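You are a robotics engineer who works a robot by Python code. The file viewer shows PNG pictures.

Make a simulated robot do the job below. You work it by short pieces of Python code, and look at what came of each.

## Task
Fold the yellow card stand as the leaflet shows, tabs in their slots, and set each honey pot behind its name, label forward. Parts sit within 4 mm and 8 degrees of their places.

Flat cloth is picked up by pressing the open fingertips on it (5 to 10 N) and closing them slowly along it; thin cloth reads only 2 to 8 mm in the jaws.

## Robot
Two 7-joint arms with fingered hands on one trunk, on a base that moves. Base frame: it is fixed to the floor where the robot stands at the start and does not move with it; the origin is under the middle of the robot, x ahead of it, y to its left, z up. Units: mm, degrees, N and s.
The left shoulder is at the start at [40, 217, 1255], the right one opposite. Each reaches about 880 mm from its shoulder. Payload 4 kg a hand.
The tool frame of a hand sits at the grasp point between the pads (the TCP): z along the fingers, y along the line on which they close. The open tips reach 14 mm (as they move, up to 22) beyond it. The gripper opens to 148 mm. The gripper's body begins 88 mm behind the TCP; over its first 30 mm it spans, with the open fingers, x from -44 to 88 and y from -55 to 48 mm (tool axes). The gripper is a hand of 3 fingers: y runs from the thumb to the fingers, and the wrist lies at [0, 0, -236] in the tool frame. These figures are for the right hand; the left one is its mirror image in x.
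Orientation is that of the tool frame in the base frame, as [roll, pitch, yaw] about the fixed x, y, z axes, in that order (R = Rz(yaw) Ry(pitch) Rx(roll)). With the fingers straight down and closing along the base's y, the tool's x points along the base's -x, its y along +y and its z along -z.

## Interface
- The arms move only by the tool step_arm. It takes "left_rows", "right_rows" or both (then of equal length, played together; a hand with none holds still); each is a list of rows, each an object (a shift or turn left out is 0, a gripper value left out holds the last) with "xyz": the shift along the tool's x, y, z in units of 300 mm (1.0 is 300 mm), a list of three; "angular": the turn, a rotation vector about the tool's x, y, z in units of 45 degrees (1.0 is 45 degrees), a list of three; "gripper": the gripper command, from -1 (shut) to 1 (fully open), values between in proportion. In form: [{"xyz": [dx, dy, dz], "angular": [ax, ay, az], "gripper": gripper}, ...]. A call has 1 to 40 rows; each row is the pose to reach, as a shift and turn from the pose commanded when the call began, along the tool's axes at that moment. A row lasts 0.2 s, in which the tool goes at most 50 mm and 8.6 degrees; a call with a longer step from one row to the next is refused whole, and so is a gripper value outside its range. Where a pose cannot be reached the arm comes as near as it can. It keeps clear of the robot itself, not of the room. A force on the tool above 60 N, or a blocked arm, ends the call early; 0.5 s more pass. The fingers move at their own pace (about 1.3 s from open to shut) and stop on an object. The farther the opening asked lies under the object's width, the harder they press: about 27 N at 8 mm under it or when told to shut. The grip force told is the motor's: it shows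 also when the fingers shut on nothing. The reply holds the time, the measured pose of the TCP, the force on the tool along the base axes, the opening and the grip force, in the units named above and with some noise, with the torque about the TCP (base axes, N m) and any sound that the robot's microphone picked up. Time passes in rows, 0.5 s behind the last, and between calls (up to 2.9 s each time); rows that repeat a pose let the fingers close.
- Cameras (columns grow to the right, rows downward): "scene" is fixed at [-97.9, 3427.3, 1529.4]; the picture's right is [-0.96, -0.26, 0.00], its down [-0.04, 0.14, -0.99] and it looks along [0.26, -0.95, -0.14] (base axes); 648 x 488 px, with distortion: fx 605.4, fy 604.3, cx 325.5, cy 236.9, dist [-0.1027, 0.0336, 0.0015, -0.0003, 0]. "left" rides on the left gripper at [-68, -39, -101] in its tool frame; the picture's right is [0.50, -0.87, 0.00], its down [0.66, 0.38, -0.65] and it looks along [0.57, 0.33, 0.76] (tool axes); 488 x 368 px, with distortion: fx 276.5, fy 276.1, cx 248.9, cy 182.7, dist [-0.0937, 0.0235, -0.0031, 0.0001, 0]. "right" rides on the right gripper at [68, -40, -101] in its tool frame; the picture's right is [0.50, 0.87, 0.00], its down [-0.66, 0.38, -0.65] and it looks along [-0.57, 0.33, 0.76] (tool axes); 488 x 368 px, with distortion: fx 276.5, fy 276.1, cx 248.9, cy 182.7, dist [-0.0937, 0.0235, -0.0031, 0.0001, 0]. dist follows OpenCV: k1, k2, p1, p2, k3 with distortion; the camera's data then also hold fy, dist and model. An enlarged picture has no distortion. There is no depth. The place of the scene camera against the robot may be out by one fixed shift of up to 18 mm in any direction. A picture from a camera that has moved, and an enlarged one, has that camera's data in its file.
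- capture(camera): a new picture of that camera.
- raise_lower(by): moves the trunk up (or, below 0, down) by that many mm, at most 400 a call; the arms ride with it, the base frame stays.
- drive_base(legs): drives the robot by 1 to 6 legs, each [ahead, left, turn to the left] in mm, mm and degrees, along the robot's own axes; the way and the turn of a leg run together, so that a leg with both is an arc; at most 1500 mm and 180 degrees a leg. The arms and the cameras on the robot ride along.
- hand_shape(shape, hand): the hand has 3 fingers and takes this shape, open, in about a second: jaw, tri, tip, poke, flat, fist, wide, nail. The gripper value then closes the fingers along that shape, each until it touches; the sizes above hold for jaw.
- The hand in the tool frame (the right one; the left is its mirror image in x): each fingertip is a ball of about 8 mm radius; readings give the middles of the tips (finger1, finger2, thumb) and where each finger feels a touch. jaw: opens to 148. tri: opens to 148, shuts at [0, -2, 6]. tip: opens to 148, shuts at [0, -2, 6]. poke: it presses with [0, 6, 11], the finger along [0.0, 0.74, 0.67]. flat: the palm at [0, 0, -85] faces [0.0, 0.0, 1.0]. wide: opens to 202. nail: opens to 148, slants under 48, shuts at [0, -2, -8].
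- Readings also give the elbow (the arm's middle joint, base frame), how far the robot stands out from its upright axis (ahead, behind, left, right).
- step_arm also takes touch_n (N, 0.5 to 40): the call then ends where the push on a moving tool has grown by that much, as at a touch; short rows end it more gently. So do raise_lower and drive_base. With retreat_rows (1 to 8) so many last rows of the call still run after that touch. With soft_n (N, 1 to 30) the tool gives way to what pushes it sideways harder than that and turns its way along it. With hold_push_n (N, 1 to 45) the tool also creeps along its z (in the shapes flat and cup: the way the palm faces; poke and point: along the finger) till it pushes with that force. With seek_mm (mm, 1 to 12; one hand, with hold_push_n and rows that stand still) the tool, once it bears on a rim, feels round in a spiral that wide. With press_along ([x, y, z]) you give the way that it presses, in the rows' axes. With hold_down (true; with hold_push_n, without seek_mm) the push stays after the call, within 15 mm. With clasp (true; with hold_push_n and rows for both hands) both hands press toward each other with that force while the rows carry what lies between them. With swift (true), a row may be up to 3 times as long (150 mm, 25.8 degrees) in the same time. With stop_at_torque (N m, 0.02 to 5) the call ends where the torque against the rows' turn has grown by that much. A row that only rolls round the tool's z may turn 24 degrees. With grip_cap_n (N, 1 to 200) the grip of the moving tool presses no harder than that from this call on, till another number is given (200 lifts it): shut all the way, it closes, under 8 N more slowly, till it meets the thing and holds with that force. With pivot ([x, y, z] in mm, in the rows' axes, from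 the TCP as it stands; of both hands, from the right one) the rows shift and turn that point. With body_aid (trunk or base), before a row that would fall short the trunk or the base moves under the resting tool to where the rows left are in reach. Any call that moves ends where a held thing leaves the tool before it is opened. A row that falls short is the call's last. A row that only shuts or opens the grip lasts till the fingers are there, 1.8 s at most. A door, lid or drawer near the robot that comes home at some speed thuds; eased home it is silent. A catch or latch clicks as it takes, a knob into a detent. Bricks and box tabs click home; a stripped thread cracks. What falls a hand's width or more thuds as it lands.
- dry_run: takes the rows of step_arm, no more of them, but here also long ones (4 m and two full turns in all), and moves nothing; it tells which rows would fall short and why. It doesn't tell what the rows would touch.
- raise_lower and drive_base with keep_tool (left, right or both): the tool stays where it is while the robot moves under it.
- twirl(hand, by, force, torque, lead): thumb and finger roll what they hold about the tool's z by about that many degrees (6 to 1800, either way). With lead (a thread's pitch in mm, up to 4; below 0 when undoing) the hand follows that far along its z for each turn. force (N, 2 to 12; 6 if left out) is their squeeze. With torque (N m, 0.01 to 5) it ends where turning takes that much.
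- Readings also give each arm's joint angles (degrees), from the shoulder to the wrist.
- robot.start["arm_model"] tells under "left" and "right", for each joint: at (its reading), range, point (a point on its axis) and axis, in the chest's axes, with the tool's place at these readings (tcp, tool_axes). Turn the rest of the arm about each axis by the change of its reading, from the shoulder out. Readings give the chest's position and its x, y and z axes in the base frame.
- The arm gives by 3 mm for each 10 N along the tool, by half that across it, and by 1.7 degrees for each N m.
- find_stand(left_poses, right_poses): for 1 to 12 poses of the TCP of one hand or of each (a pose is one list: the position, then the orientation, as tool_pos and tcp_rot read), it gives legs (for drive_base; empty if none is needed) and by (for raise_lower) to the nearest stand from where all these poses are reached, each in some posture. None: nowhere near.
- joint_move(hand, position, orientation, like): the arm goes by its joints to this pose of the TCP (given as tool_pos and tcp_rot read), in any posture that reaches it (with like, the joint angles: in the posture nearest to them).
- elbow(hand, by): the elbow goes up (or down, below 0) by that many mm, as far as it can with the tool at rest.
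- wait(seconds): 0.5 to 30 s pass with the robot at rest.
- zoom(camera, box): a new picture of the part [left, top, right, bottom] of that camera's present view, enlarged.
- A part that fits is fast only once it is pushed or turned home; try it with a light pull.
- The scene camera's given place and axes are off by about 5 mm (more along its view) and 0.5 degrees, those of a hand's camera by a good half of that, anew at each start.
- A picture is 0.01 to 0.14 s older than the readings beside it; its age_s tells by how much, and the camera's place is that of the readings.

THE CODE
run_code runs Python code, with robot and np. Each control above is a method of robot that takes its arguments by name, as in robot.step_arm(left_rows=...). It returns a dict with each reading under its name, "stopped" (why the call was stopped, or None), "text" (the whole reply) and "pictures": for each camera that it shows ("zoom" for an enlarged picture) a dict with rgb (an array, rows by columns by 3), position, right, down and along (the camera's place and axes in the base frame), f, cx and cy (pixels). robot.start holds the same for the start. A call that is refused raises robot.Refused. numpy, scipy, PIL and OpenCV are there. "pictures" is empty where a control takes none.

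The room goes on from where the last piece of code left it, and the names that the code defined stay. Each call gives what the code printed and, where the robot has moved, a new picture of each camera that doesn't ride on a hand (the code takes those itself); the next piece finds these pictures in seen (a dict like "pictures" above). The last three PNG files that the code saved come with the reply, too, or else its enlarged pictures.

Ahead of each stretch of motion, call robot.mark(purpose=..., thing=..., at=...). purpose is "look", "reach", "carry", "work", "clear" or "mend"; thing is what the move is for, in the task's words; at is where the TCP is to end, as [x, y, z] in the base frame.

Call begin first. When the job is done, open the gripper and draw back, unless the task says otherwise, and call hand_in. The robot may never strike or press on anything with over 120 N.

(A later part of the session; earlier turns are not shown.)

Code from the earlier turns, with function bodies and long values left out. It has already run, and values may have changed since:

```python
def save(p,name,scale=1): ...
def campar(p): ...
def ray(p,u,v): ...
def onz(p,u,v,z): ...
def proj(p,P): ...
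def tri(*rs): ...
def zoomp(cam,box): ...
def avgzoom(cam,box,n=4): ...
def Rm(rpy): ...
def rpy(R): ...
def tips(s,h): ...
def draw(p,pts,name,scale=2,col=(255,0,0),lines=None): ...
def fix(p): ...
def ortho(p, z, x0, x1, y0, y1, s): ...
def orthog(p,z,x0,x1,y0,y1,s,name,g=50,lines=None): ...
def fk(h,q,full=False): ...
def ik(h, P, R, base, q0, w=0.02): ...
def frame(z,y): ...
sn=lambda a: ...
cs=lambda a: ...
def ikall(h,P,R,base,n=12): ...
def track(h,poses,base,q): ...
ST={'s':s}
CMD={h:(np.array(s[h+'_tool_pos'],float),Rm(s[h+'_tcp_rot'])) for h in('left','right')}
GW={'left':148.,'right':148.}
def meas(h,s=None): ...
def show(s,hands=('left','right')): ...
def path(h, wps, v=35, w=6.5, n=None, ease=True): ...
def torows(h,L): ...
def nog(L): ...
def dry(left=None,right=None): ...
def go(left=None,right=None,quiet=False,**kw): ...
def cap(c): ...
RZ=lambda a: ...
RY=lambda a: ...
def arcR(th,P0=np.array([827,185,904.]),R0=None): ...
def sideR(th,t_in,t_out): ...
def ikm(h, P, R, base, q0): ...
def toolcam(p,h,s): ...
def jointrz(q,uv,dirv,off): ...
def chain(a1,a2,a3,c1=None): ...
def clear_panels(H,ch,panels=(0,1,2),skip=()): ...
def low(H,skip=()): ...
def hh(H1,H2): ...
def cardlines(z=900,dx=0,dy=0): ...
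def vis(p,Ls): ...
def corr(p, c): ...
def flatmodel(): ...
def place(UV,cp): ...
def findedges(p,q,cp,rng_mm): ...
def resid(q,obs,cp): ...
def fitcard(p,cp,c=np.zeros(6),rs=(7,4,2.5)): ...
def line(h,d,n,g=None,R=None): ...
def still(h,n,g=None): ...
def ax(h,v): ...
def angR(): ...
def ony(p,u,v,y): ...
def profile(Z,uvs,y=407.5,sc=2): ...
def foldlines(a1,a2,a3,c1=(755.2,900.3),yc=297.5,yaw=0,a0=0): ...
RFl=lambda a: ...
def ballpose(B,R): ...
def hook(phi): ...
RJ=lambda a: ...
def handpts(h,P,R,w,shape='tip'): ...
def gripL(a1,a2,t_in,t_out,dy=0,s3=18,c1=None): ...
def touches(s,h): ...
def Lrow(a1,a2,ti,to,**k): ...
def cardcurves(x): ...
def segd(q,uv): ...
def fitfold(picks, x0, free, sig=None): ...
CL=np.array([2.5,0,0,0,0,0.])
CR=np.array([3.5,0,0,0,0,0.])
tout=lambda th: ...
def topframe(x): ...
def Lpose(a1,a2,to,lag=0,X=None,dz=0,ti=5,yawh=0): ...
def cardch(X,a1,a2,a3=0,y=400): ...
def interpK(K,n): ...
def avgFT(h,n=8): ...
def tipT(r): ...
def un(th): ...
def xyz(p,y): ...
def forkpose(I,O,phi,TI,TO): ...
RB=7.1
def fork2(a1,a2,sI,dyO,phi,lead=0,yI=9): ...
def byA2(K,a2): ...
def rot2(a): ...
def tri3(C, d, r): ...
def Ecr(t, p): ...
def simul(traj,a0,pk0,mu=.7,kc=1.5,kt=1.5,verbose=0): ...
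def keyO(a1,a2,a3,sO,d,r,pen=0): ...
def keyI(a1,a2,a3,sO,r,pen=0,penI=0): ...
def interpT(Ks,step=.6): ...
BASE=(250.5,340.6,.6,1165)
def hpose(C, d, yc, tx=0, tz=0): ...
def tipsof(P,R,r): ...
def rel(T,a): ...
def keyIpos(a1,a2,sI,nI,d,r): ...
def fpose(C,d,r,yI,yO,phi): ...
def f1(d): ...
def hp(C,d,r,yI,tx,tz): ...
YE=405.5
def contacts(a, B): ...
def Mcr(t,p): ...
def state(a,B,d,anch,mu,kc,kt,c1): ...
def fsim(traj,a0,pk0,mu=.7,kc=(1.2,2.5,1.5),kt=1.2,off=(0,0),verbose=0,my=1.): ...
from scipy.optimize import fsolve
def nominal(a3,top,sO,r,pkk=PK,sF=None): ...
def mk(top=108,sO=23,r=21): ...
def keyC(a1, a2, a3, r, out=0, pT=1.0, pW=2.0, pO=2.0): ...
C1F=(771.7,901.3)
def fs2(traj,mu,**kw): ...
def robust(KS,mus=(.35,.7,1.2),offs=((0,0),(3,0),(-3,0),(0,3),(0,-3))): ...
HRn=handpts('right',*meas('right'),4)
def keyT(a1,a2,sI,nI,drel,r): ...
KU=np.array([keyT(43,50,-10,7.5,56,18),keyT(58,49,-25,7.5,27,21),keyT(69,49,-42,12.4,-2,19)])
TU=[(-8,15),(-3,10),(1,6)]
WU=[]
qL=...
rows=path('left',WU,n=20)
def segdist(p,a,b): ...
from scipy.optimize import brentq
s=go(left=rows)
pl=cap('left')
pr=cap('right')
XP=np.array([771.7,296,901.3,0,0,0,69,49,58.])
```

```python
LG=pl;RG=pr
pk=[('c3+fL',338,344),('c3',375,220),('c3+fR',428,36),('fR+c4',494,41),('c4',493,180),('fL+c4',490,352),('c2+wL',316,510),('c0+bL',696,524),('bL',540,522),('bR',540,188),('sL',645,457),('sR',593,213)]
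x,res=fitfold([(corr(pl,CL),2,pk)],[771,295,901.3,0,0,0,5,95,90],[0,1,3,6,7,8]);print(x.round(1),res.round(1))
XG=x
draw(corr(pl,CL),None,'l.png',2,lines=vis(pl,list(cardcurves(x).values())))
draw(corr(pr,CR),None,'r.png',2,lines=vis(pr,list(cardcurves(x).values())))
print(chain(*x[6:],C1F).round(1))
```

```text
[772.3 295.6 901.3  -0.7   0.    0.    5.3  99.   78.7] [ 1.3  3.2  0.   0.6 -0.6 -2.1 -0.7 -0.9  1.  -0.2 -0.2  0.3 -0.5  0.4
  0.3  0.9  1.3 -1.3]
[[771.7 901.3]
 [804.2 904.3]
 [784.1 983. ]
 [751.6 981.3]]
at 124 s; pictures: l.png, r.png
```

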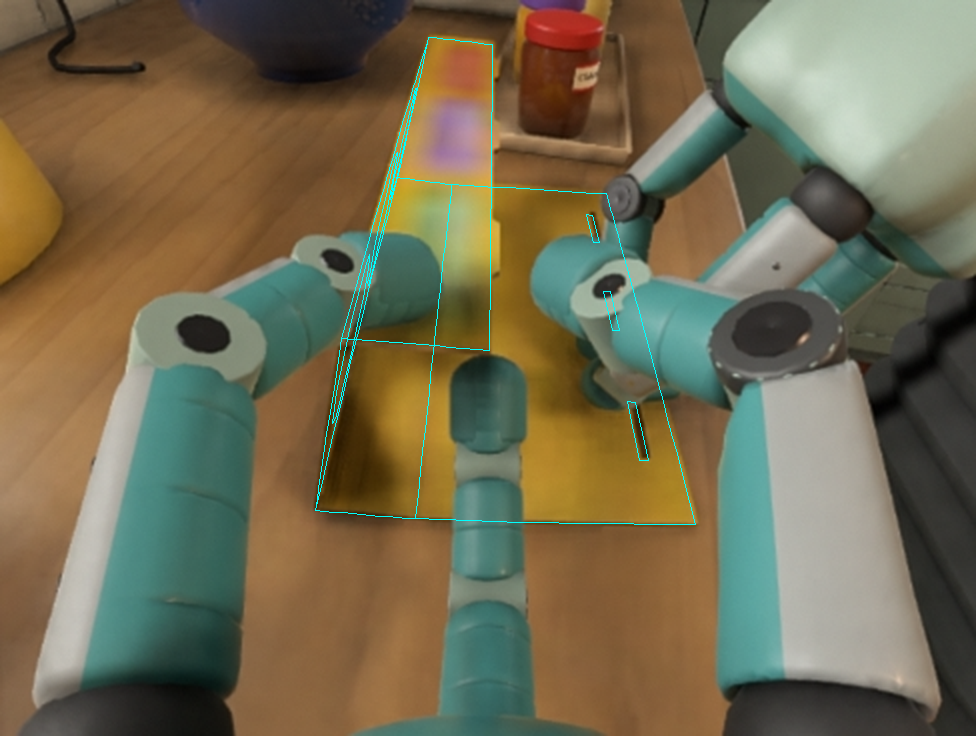

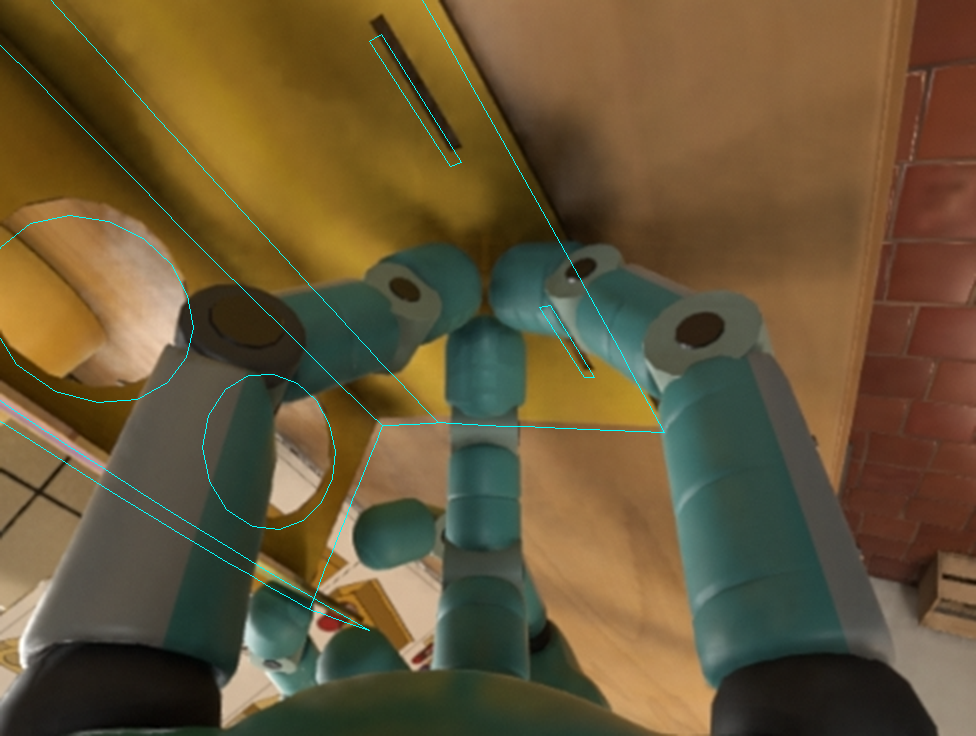

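```python
s=robot.wait(seconds=2);ST['s']=s;show(s,['left'])
F=-np.array(s['left_mean force'])[[0,2]];c=touches(s,'left')[0][[0,2]]
for p in chain(*XG[6:],C1F)[:3]: r_=c-p;print(round(r_[0]*F[1]-r_[1]*F[0]))
```

```text
t 126.3 stopped: None
  left pos [754.9, 400.8, 980.1] rot [-100.3, 55.8, 170.1] F [-0.5, -1.5, 3.0] M [-0.01, -0.07, -0.04] w 24.4 gf 0.1
    tips [[-17.7, 9.6, 5.6], [18.2, 10.6, 6.9], [0.1, -19.8, 6.5]] q [41.4, 34.5, -36.8, 89.9, -76.1, 75.6, -146.9]
  > left_mean force: [-0.24, -1.52, 2.31]
  > left_touch: [[-13.9, 13.8, 6.0], -, -]
  > right_mean force: [2.05, 1.27, 12.42]
  > right_still pressing with: 12
  > right_touch: [[12.0, 5.9, 12.9], -, -]
-25
51
23
at 126 s; pictures: scene
```

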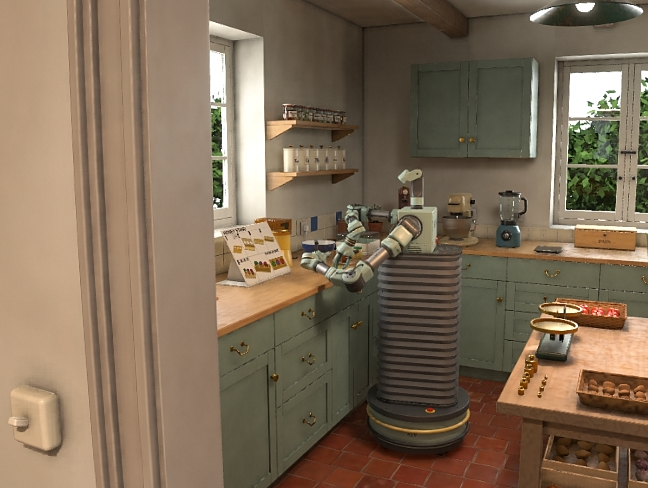

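```python
P0,R0_=CMD['left']
rows=nog(path('left',[(P0+[-7,0,17],R0_),(P0+[-11,6,27],R0_),(P0+[-8,24,22],R0_)],n=9))
robot.mark(purpose='mend',thing='card stand: let the top come up from under the finger',at=[float(a) for a in rows[-1][0]])
s=go(left=rows)
print(tips(s,'left').round(1),touches(s,'left'));print(s['right_tool_pos'],s['right_wrist_force'])
pl=cap('left');pr=cap('right')
XP=np.array([772,295.8,901.3,-.4,0,0,60,55,60.])
draw(corr(pl,CL),None,'l.png',2,lines=vis(pl,list(cardcurves(XP).values())));save(pl,'l2.png',2);save(pr,'r.png',2)
```

```text
t 129.2 stopped: None
  left pos [747.1, 424.7, 1002.2] rot [-100.4, 55.9, 170.0] F [-0.4, 0.5, 0.5] M [0.0, 0.03, 0.03] w 23.7 gf 0.0
    tips [[-17.6, 9.5, 5.9], [18.2, 10.6, 6.9], [0.1, -19.8, 6.5]] q [41.8, 38.0, -35.0, 92.5, -74.5, 77.0, -145.3]
  > right_still pressing with: 12
  > right_touch: [[10.2, 5.5, 13.9], -, -]
  > left joints allow a turn about the tool's z of: [20.0, -360.0]
[[ 764.6  417.5 1010.9]
 [ 745.7  420.   980.6]
 [ 730.4  417.5 1012.4]] None
[696.0, 345.6, 919.8] [1.1, 0.5, 11.3]
at 129 s; pictures: scene, l.png, l2.png, r.png
```

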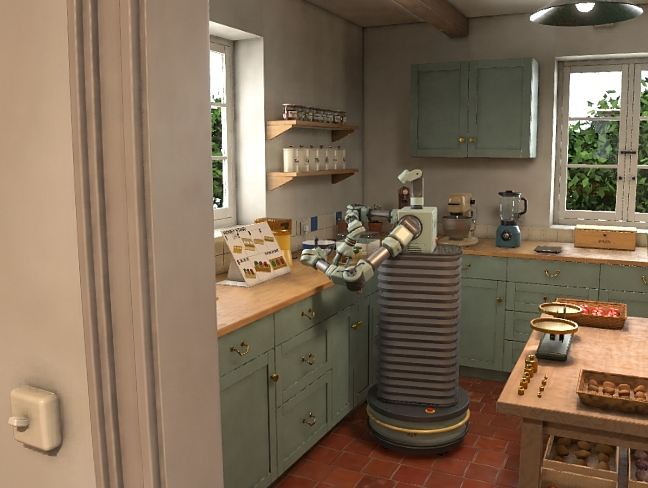

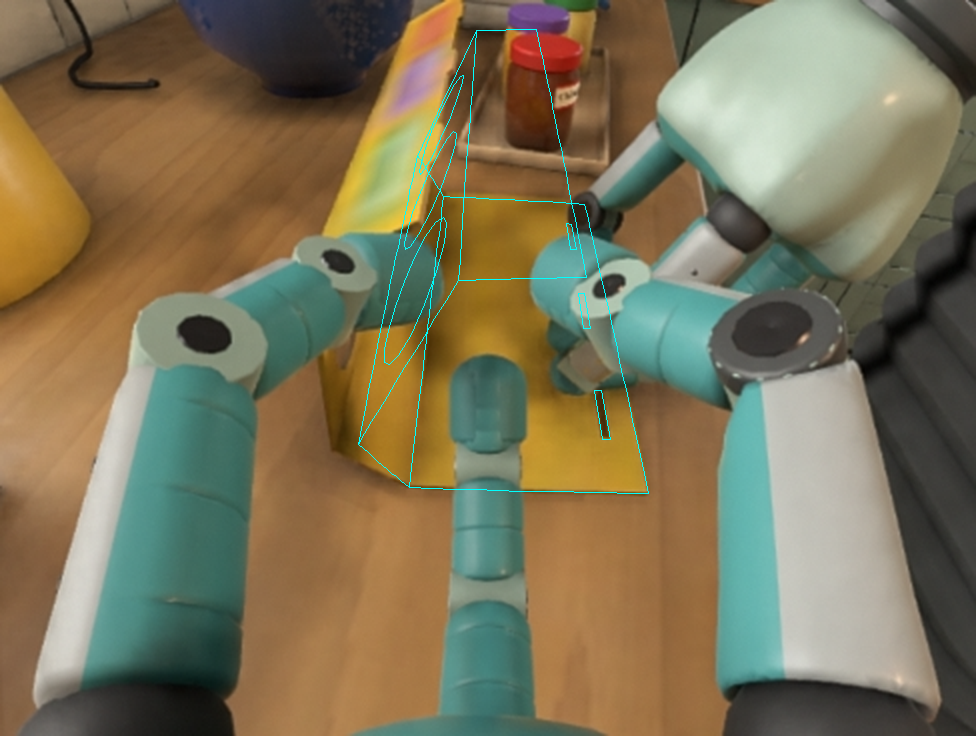

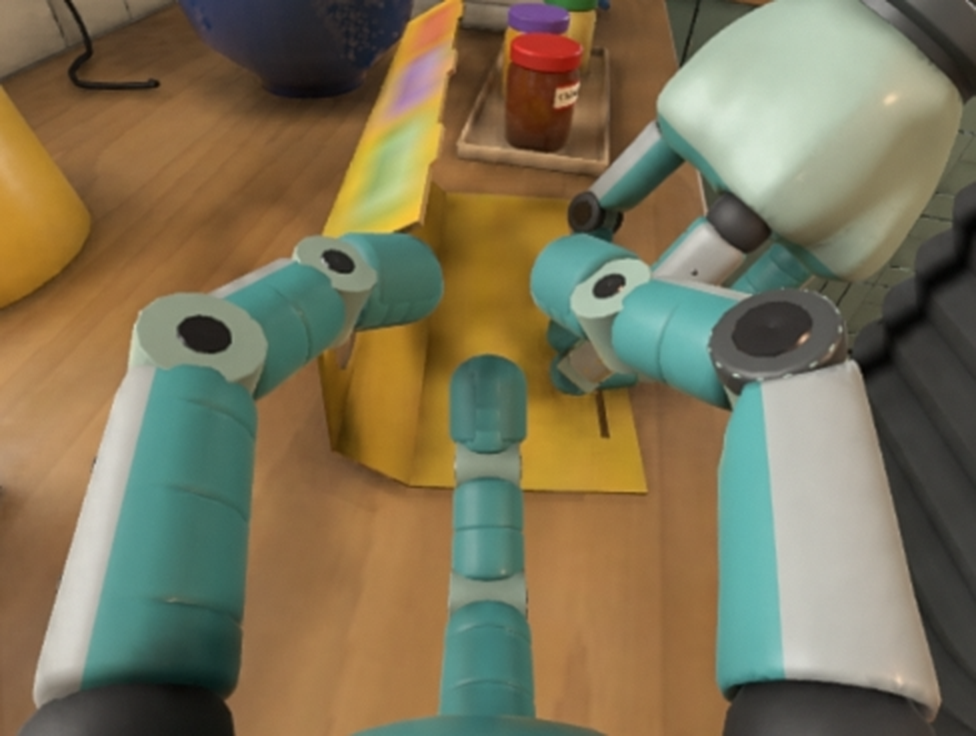

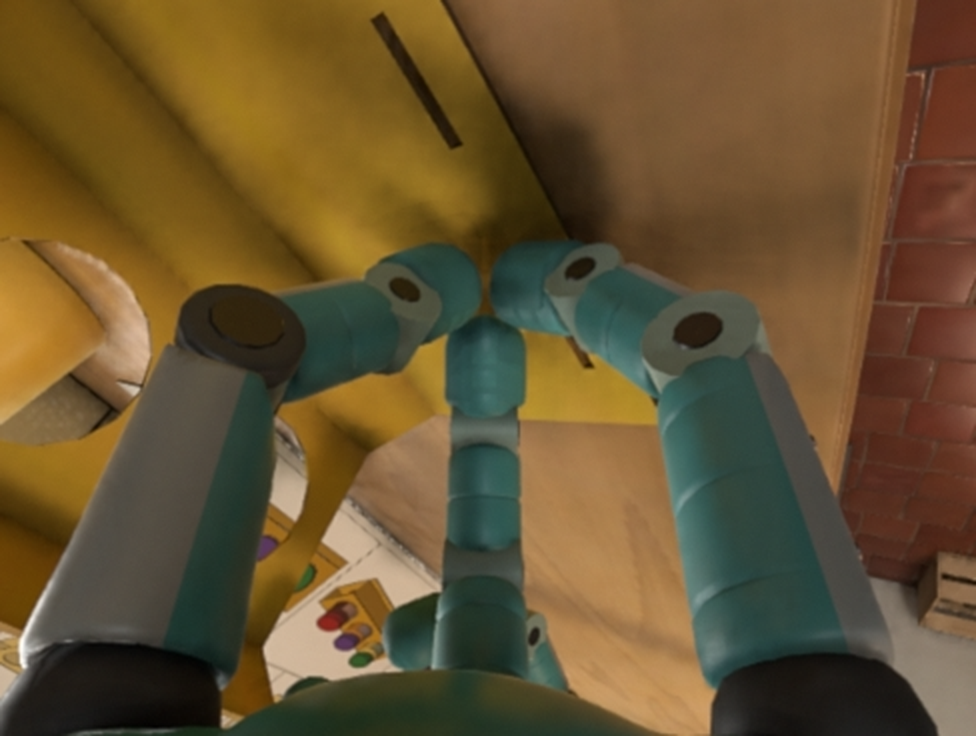

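```python
LH=pl;RH_=pr
pk=[('c3',326,228),('c3',370,115),('c3+fR',412,17),('fL+c4',422,224),('fL',370,234),('c4',441,110),('c2+wL',332,450),('tL',319,370),('c1+bL',410,486),('c0+bL',646,492),('c1+bR',447,192),('bR',540,196),('sL',605,437),('c1',425,370)]
pk2=[('c2+wL',370,452),('c1+bL',437,417),('tL',290,585),('c3+fL',262,650)]
x,res=fitfold([(corr(pl,CL),2,pk)],[772,295.8,901.3,0,0,0,45,50,55],[0,1,3,6,7,8]);print(x.round(1),res.round(1))
XH=x
draw(corr(pl,CL),None,'l.png',2,lines=vis(pl,list(cardcurves(x).values())))
draw(corr(pr,CR),None,'r.png',2,lines=vis(pr,list(cardcurves(x).values())))
print(chain(*x[6:],C1F).round(1))
```

```text
[771.9 294.4 901.3  -0.8   0.    0.   41.3  52.1  60.1] [-0.9  0.3  1.8 -3.   0.3 -0.7 -4.9  0.4  2.6 -0.8 -2.5 -1.1 -0.6  0.2
 -0.1 -0.8  2.   2.6  0.6 -1.4]
[[ 771.7  901.3]
 [ 796.2  922.8]
 [ 791.3 1003.9]
 [ 762.2 1018.4]]
at 129 s; pictures: l.png, r.png
```

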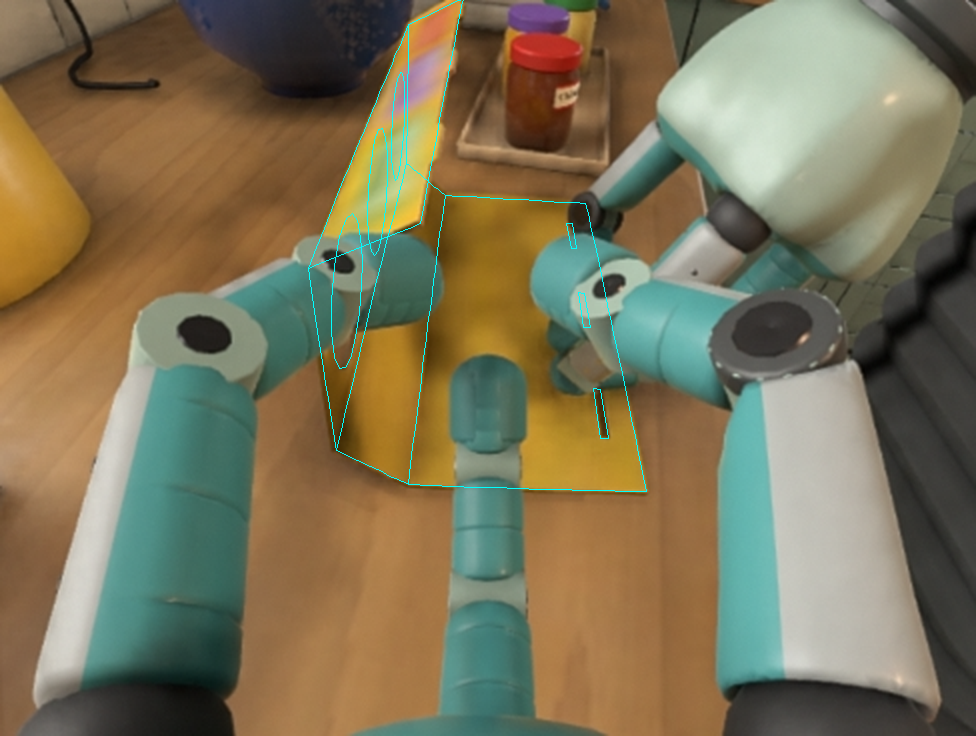

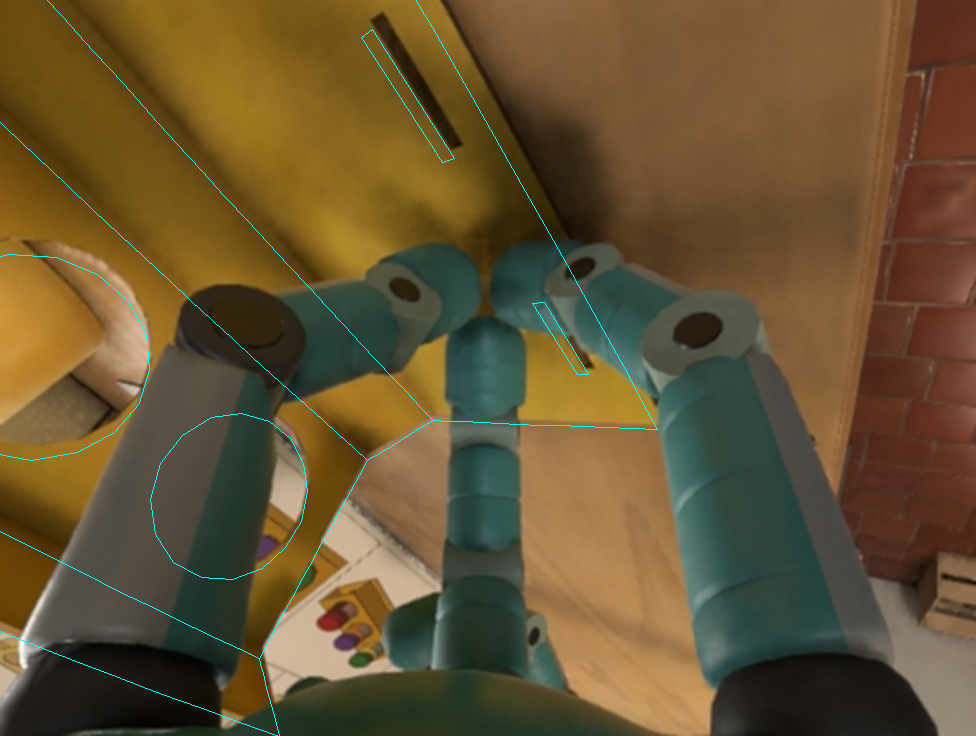

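```python
YE=405.
a1,a2=XH[6:8];ch=chain(a1,a2,0,(772.8,901.3));u,n=un(a1+a2);Cp=ch[2]-25*u+2.9*n
P,R=hpose(Cp,95,YE-10,0,5)
print(P.round(1),f1(rel(tipsof(P,R,20),(a1,a2,0))))
rows=nog(path('left',[(P+[-9,23,4],R),(P+[0,14,0],R),(P,R)],n=9))
for a in rows: print((YE-tipsof(a[0],a[1],20)[:,1]).round(0),[round(v[1]) for v in f1(rel(tipsof(a[0],a[1],20),(a1,a2,0))).values()])
```

```text
[791.  401.  979.3] {'I': (38.6, 11.3, 8.4), 'O': (73.1, 12.3, 11.4), 'F': (56.7, -18.2, 10.2)}
[-13. -17. -14.] [47, 59, 25]
[-13. -16. -13.] [46, 56, 23]
[-14. -16. -13.] [43, 52, 19]
[-14. -16. -13.] [39, 46, 13]
[-13. -16. -13.] [33, 37, 5]
[-13. -15. -12.] [26, 29, -2]
[-13. -14. -11.] [20, 21, -10]
[-3. -4. -1.] [11, 12, -18]
[10.  8. 11.] [11, 12, -18]
at 129 s; pictures: none, as the robot has not moved
```

```python
rows=nog(path('left',[(P+[-7,23,3],R),(P+[0,13,0],R),(P,R)],v=9,w=5,n=10))
for a in rows[-5:]: print((YE-tipsof(a[0],a[1],20)[:,1]).round(0),[round(v[1]) for v in f1(rel(tipsof(a[0],a[1],20),(a1,a2,0))).values()])
robot.mark(purpose='reach',thing='card stand: left edge of the top',at=[float(a) for a in P])
s=go(left=rows+[(P,R,None),(P,R,0.)])
print(tips(s,'left').round(1),touches(s,'left'));print(s['right_tool_pos'],s['right_wrist_force'])
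pl=cap('left');pr=cap('right')
draw(corr(pl,CL),None,'l.png',2,lines=vis(pl,list(cardcurves(XH).values())));save(pr,'r.png',2)
```

```text
[-13. -15. -12.] [18, 19, -11]
[-8. -9. -6.] [13, 14, -17]
[-1. -3.  0.] [11, 12, -18]
[4. 3. 6.] [11, 12, -18]
[10.  8. 11.] [11, 12, -18]
t 133.0 stopped: None
  left pos [790.6, 398.9, 979.4] rot [-95.9, 34.9, 176.2] F [-1.0, -1.5, -0.4] M [-0.03, 0.05, -0.01] w 1.6 gf 27.3
    tips [[-7.6, 4.0, 4.5], [5.6, 2.3, 5.4], [-0.1, -5.6, 4.3]] q [46.0, 31.8, -39.5, 80.5, -74.0, 77.4, -130.8]
  > left_mean force: [0.0, -0.25, -0.1]
  > left_touch: [[-4.2, 1.2, 5.3], -, -]
  > right_mean force: [1.23, 1.5, 11.65]
  > right_still pressing with: 12
  > right_touch: [[10.4, 6.2, 12.9], -, -]
  > left joints allow a turn about the tool's z of: [40.0, -360.0]
[[799.1 394.3 980.1]
 [787.3 394.  973.9]
 [787.4 394.2 983.7]] [array([794.7, 393.5, 980.4]), None, None]
[696.0, 345.3, 919.8] [0.9, 2.7, 11.7]
at 133 s; pictures: scene, l.png, r.png
```

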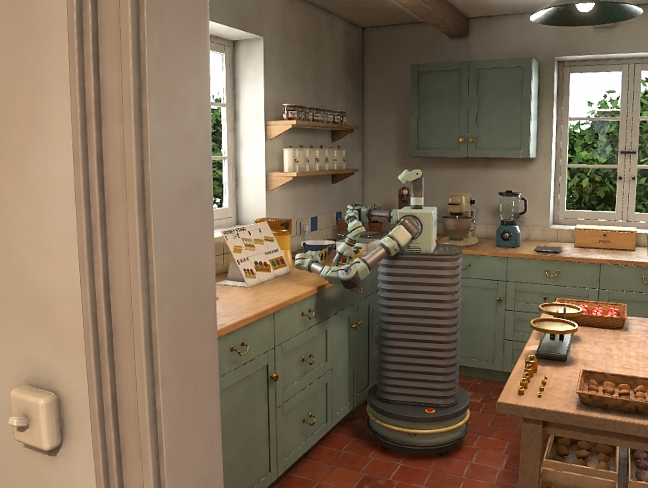

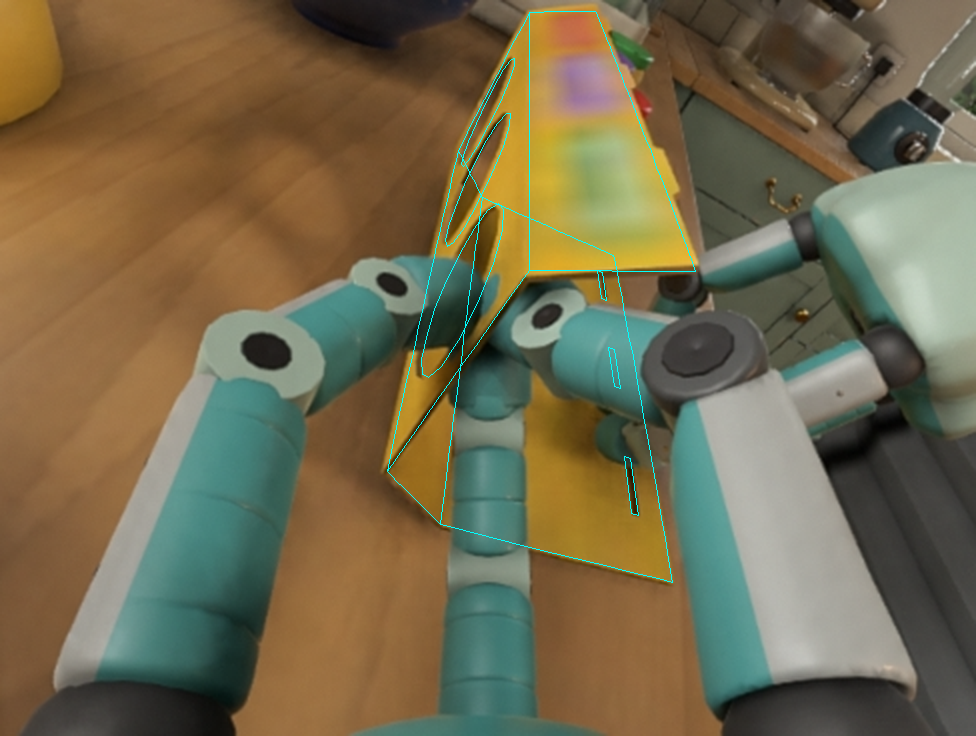

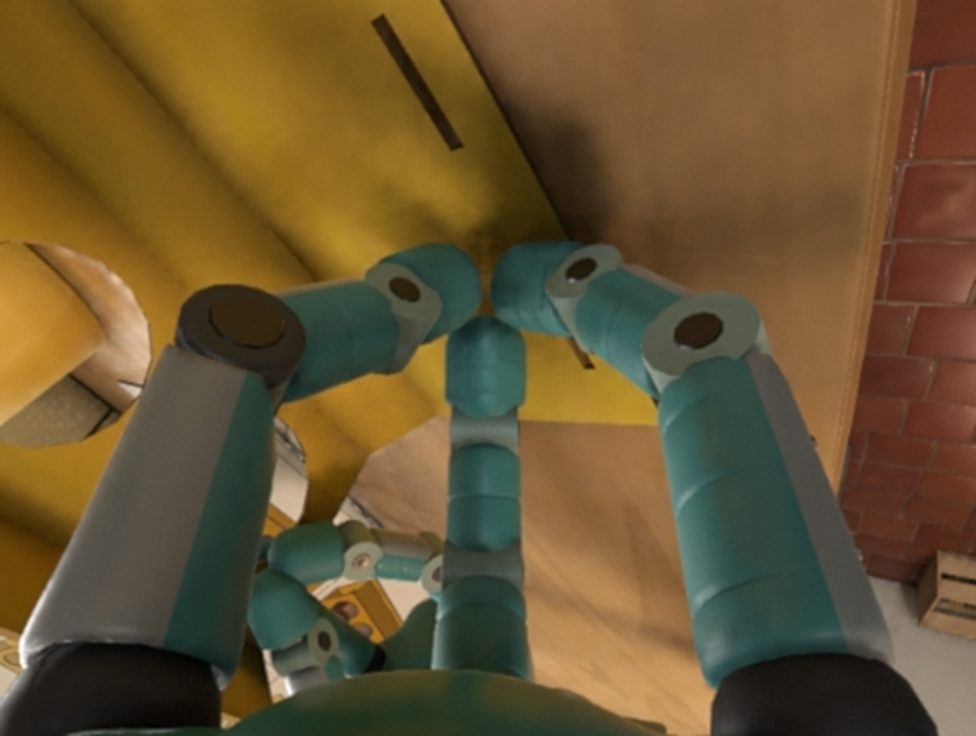

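```python
gT=np.array([-2.4,1.2,4.7]);C1G=(772.8,900.9);SP=56.7
def LP(a1,a2,d,tx,tz,y=None,dx=0,dz=0):
    ch=chain(a1,a2,0,C1G);G=ch[1]+un(a1+a2)[0]*SP;R=hpose((0,0),d,0,tx,tz)[1]
    return xyz(G+[dx,dz],YG if y is None else y)-R@gT,R,None
G0=CMD['left'][0]+CMD['left'][1]@gT;YG=G0[1]
print(G0,LP(41.3,52.1,95,0,5)[0],CMD['left'][0])
N=30
t=np.arange(1,N+1)/N
tl=np.clip((t-.15)/.85,0,1);tl=tl-.6*np.sin(2*np.pi*tl)/(2*np.pi)
e0=CMD['left'][0]-LP(41.3,52.1,95,0,5)[0]
LR=[];AS=[]
for v in tl:
    a1=41.3+(92-41.3)*v;a2=52.1+(83.5-52.1)*v;P,R,_=LP(a1,a2,95+70*v,-10*v,5+17*v**1.3);LR.append((P+e0*(1-v),R,None));AS.append((a1,a2,60))
CMD['right']=(meas('right')[0]-[0,0,1.],RJ(27));GW['right']=4.
PRh=np.array([741,282,962.])
RR=path('right',[(np.array([688,336,960.]),RJ(25),10),(np.array([684,306,1020.]),RJ(18),60),(np.array([706,288,1024.]),RJ(12),120),(np.array([733,282,992.]),RJ(9),148),(PRh,RJ(8),148)],n=N,v=22,w=4,ease=False)
qL=np.array(ST['s']['left_joint angles']);qR=np.array(ST['s']['right_joint angles'])
for i in range(0,N):
    HL=handpts('left',*LR[i][:2],0);HR=handpts('right',*RR[i])
    if i%2:
        qL,eL,_=ikm('left',*LR[i][:2],BASE,qL);qR,eR,_=ikm('right',*RR[i][:2],BASE,qR)
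        print(i,round(AS[i][0]+AS[i][1]),RR[i][0].round(0),round(RR[i][2]),clear_panels(HR,chain(*AS[i],C1G)),hh(HL,HR),low(HL)[:1],round(qL[6]),round(eL),qR.round(0),round(eR))
```

```text
[793.67 396.26 979.26] [791.27 400.98 979.03] [791.02 400.98 979.28]
1 93 [692. 343. 934.] 6 (67.6, 'fB0', 2) (71.1, 'th1', 'fB0') [('fA0', 34.1)] -131 0 [  96.   12. -101.  123. -149.  107.  139.] 0
3 93 [689. 339. 949.] 8 (63.8, 'th0', 2) (72.6, 'th1', 'fB0') [('fA0', 34.1)] -131 0 [  98.   13.  -99.  124. -146.  108.  138.] 0
5 95 [688. 335. 964.] 13 (57.6, 'fB0', 2) (72.0, 'th1', 'fB0') [('fA0', 34.0)] -132 0 [  99.   14.  -98.  124. -143.  108.  136.] 0
7 99 [686. 328. 981.] 25 (47.5, 'th1', 2) (70.1, 'th1', 'fB1') [('fA0', 33.8)] -133 0 [ 101.   16.  -95.  123. -139.  109.  134.] 0
9 103 [685. 321. 999.] 37 (35.4, 'fB1', 2) (68.1, 'th1', 'fB1') [('fA0', 33.5)] -135 0 [ 102.   17.  -93.  123. -135.  109.  131.] 0
11 110 [ 684.  313. 1013.] 48 (22.2, 'fB2', 2) (67.5, 'th1', 'fB1') [('fA0', 32.7)] -138 0 [ 104.   19.  -92.  122. -132.  110.  128.] 0
13 118 [ 684.  306. 1020.] 60 (16.1, 'th2', 2) (65.2, 'th2', 'fB2') [('fA0', 31.4)] -141 0 [ 104.   20.  -91.  121. -129.  110.  126.] 0
15 128 [ 687.  300. 1022.] 78 (23.7, 'th2', 2) (59.0, 'th2', 'fB2') [('fA0', 29.4)] -145 0 [ 104.   22.  -90.  120. -128.  110.  124.] 0
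17 138 [ 694.  294. 1023.] 96 (30.5, 'th2', 2) (58.1, 'th2', 'fB2') [('fA0', 26.8)] -149 0 [ 104.   23.  -90.  118. -126.  110.  120.] 0
19 148 [ 703.  289. 1024.] 114 (47.0, 'th2', 2) (58.1, 'fB2', 'fB2') [('fA0', 23.9)] -153 0 [ 104.   23.  -90.  115. -124.  109.  117.] 0
21 157 [ 712.  286. 1021.] 127 (56.7, 'fA2', 2) (58.2, 'fB1', 'fB2') [('fA0', 21.2)] -157 0 [ 103.   23.  -91.  112. -123.  109.  114.] 0
23 164 [ 724.  283. 1008.] 137 (48.8, 'fA2', 2) (58.3, 'fB1', 'fB2') [('fA0', 19.0)] -160 0 [ 102.   24.  -92.  109. -123.  108.  112.] 0
25 169 [733. 282. 992.] 148 (39.4, 'fA2', 2) (59.5, 'fB1', 'fB2') [('fA0', 17.4)] -163 0 [ 100.   23.  -93.  107. -123.  106.  110.] 0
27 173 [738. 282. 978.] 148 (29.2, 'fA2', 2) (61.5, 'fB2', 'fB2') [('fA0', 16.3)] -164 0 [  99.   23.  -93.  106. -124.  105.  110.] 0
29 176 [741. 282. 962.] 148 (19.5, 'fA2', 2) (61.0, 'fB2', 'fB2') [('fA0', 15.4)] -166 0 [  97.   23.  -94.  105. -125.  104.  110.] 0
at 133 s; pictures: none, as the robot has not moved
```

```python
CMD['right']=(meas('right')[0]-[-1,0,3.],RJ(27))
robot.mark(purpose='work',thing='card stand: fold the top over',at=[float(a) for a in LR[-1][0]])
s=go(left=LR,right=RR)
print(tips(s,'left').round(1),touches(s,'left'));print(tips(s,'right').round(1))
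pl=cap('left');pr=cap('right')
XP=np.array([772,294.5,901.,-.7,0,0,92,83.5,60.])
draw(corr(pl,CL),None,'l.png',2,lines=vis(pl,list(cardcurves(XP).values())));save(pl,'l2.png',2)
draw(corr(pr,CR),None,'r.png',2,lines=vis(pr,list(cardcurves(XP).values())))
```

```text
t 139.6 stopped: None
  left pos [714.5, 400.3, 941.0] rot [141.3, 63.0, 58.0] F [0.4, -1.0, 4.1] M [-0.38, -0.18, 0.03] w 1.7 gf 26.8
    tips [[-8.8, 4.1, 4.7], [5.6, 2.3, 5.4], [-0.1, -5.6, 4.3]] q [36.8, 43.6, -41.4, 112.3, -96.0, 58.2, -166.1]
  right pos [740.3, 278.9, 960.5] rot [-176.1, 6.6, -150.2] F [0.2, 0.3, -0.2] M [0.04, 0.02, 0.0] w 147.7 gf 0.0
    tips [[70.7, 40.5, 6.4], [-71.1, 40.9, 5.7], [0.4, -81.1, 6.2]] q [96.9, 23.6, -93.8, 105.5, -124.8, 104.5, 109.9]
  > left_touch: [[-5.9, 1.1, 8.2], -, [-6.9, -20.3, -8.6]]
  > left joints allow a turn about the tool's z of: [0.0, -360.0]
  > right joints allow a turn about the tool's z of: [90.0, -290.0]
[[717.1 392.8 948.3]
 [718.9 397.6 934.7]
 [709.8 396.  938. ]] [array([715.5, 390.5, 943.7]), None, array([692. , 404.4, 944.4])]
[[660.4 279.2 943.3]
 [782.3 349.6 960.3]
 [780.4 208.2 959.8]]
at 140 s; pictures: scene, l.png, l2.png, r.png
```

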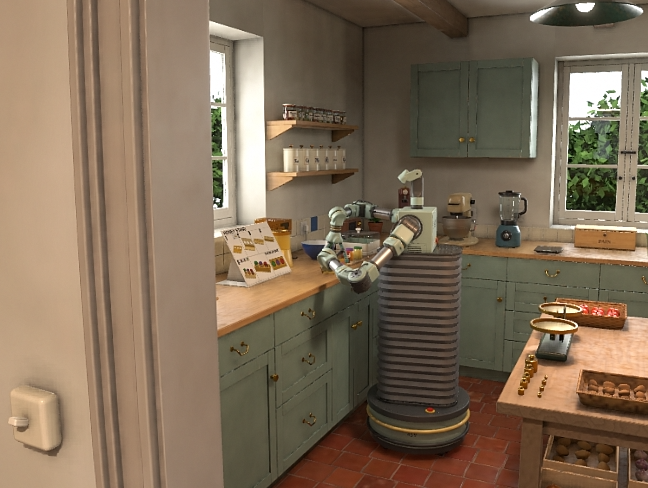

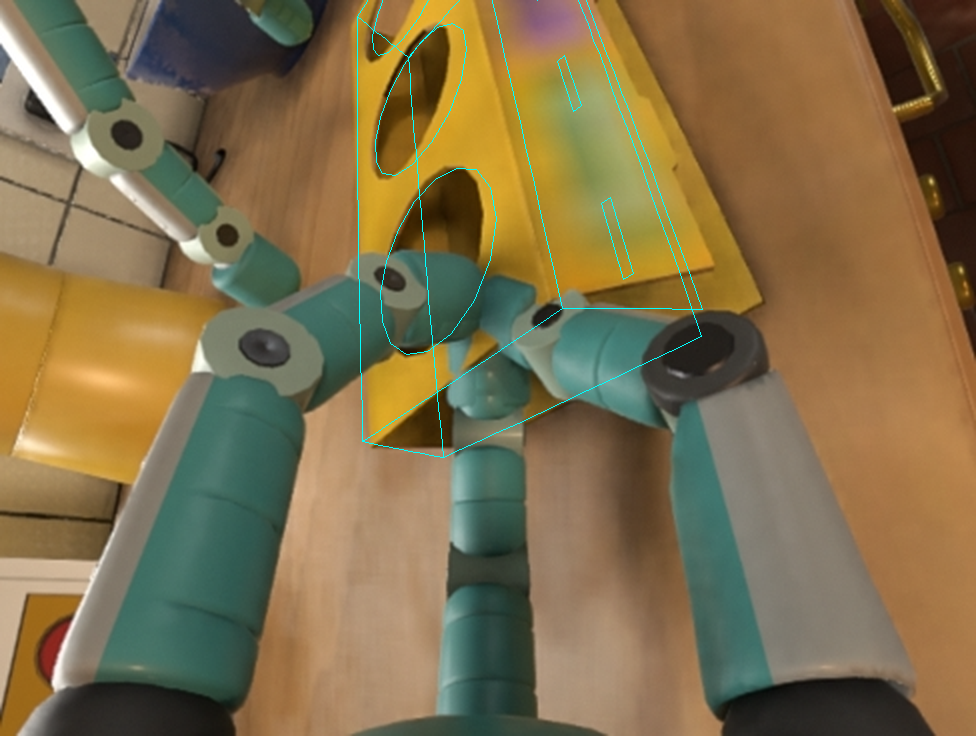

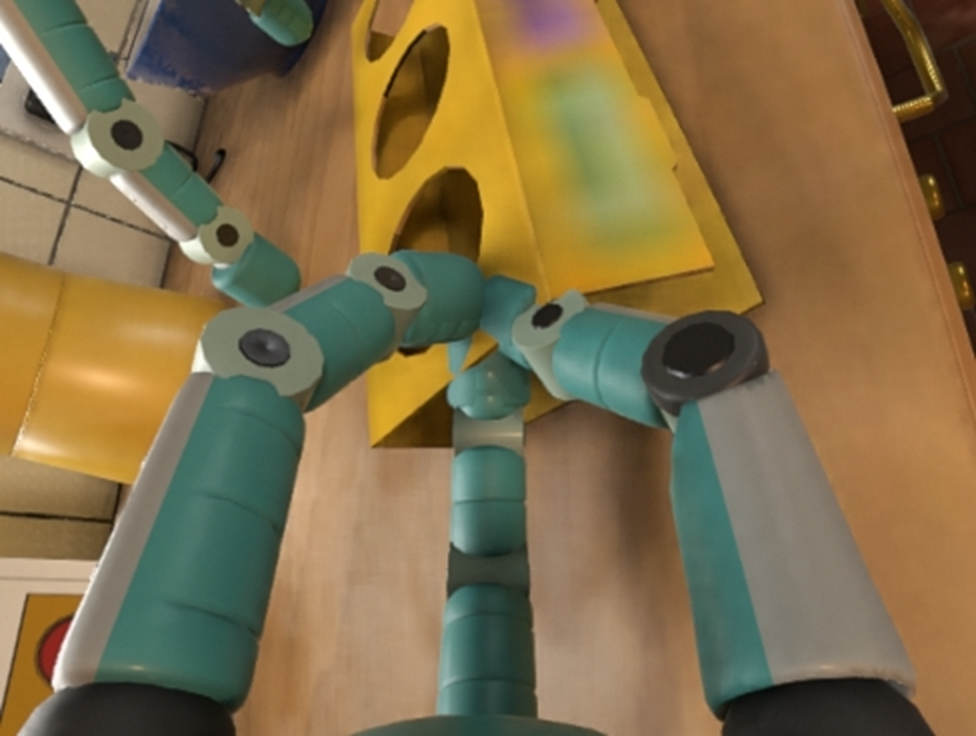

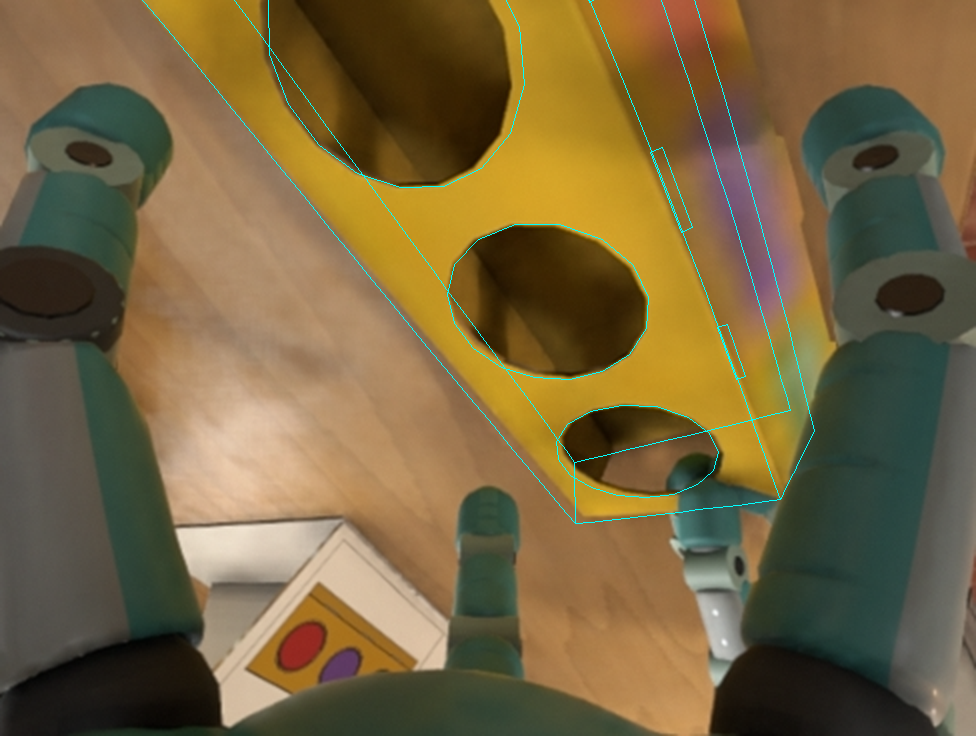

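```python
LC=pl;RC=pr
pkL=[('c2+tL',371,446),('c2',352,30),('c2',358,250),('tL',440,392),('c3',545,285),('c3',472,10),('fL+c4',712,268),('fL',600,291),('c4',600,12),('c4',690,210),('c0+bL',762,302),('c0',622,5),('bL',545,414),('wL',448,446),
 ('hL',455,167),('hL',483,215),('hL',410,354),('hL',395,240),('hM',440,26),('hM',450,50),('hM',385,178),('hM',374,155),('hR',373,61)]
pkR=[('c2+tL',576,515),('c2',150,5),('c2',400,305),('tL',670,512),('c3',577,5),('c3',760,450),('c4',740,5),('c4',815,280),
 ('hR',415,186),('hR',512,90),('hR',262,20),('hM',530,224),('hM',648,305),('hM',555,375),('hM',450,292),('hL',630,405),('hL',560,443),('hL',720,452),('hL',640,493)]
x,res=fitfold([(corr(pl,CL),2,pkL)],[765,294.5,901.,-.7,0,0,80,90,55.],range(9),sig=[20,5,3,5,3,3,30,30,30]);print(x.round(1),res.round(1))
XC=x
x2,res=fitfold([(corr(pr,CR),2,pkR)],x,range(9),sig=[10,10,3,5,3,1,3,5,10]);print(x2.round(1),res.round(1))
draw(corr(pl,CL),None,'l.png',2,lines=vis(pl,list(cardcurves(x).values())))
draw(corr(pr,CR),None,'r.png',2,lines=vis(pr,list(cardcurves(x).values())))
for X in(x,x2):
    C=cardcurves(X);print({k:(C[k][-1].round(1).tolist(),C[k][0].round(1).tolist()) for k in('c0','c1','c2','c3','c4')})
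```

```text
[758.5 295.9 903.2   0.5  -0.7   0.1  64.7 105.8  44.4] [-0.1 -0.8  0.1  1.3  0.2 -0.2  2.4  0.6  0.2 -0.1 -0.3 -1.2  0.2  0.2
 -0.5 -1.4  0.3  0.1  0.4  1.9  0.9  1.7  0.4  0.3  0.7 -0.2 -0.3  0.3
  0.7  0.2 -0.2  0.  -0.5  0.5 -0.4]
[756.7 294.1 900.8   0.4  -0.1   0.1  64.4 105.8  43.9] [ 1.6 -0.2 -0.3  0.3  0.2  0.2  2.3  0.3 -0.5 -0.5  0.  -0.4 -0.4 -1.6
  0.2  1.5 -0.  -0.  -0.3  0.5 -0.2 -0.2 -0.8 -0.   0.2 -0.  -0.1 -0.
 -0.1]
{'c0': ([663.0, 405.0, 901.7], [665.1, 185.0, 904.3]), 'c1': ([757.5, 405.9, 901.9], [759.6, 185.9, 904.6]), 'c2': ([771.3, 406.4, 931.4], [773.4, 186.4, 934.1]), 'c3': ([691.2, 405.8, 944.6], [693.3, 185.8, 947.3]), 'c4': ([664.6, 405.3, 925.9], [666.7, 185.3, 928.6])}
{'c0': ([661.3, 403.4, 900.5], [663.0, 183.4, 900.8]), 'c1': ([755.8, 404.1, 900.6], [757.5, 184.1, 901.0]), 'c2': ([769.9, 404.3, 930.1], [771.5, 184.3, 930.4]), 'c3': ([689.8, 403.7, 943.7], [691.5, 183.7, 944.1]), 'c4': ([662.9, 403.5, 925.5], [664.6, 183.5, 925.8])}
at 140 s; pictures: l.png, r.png
```

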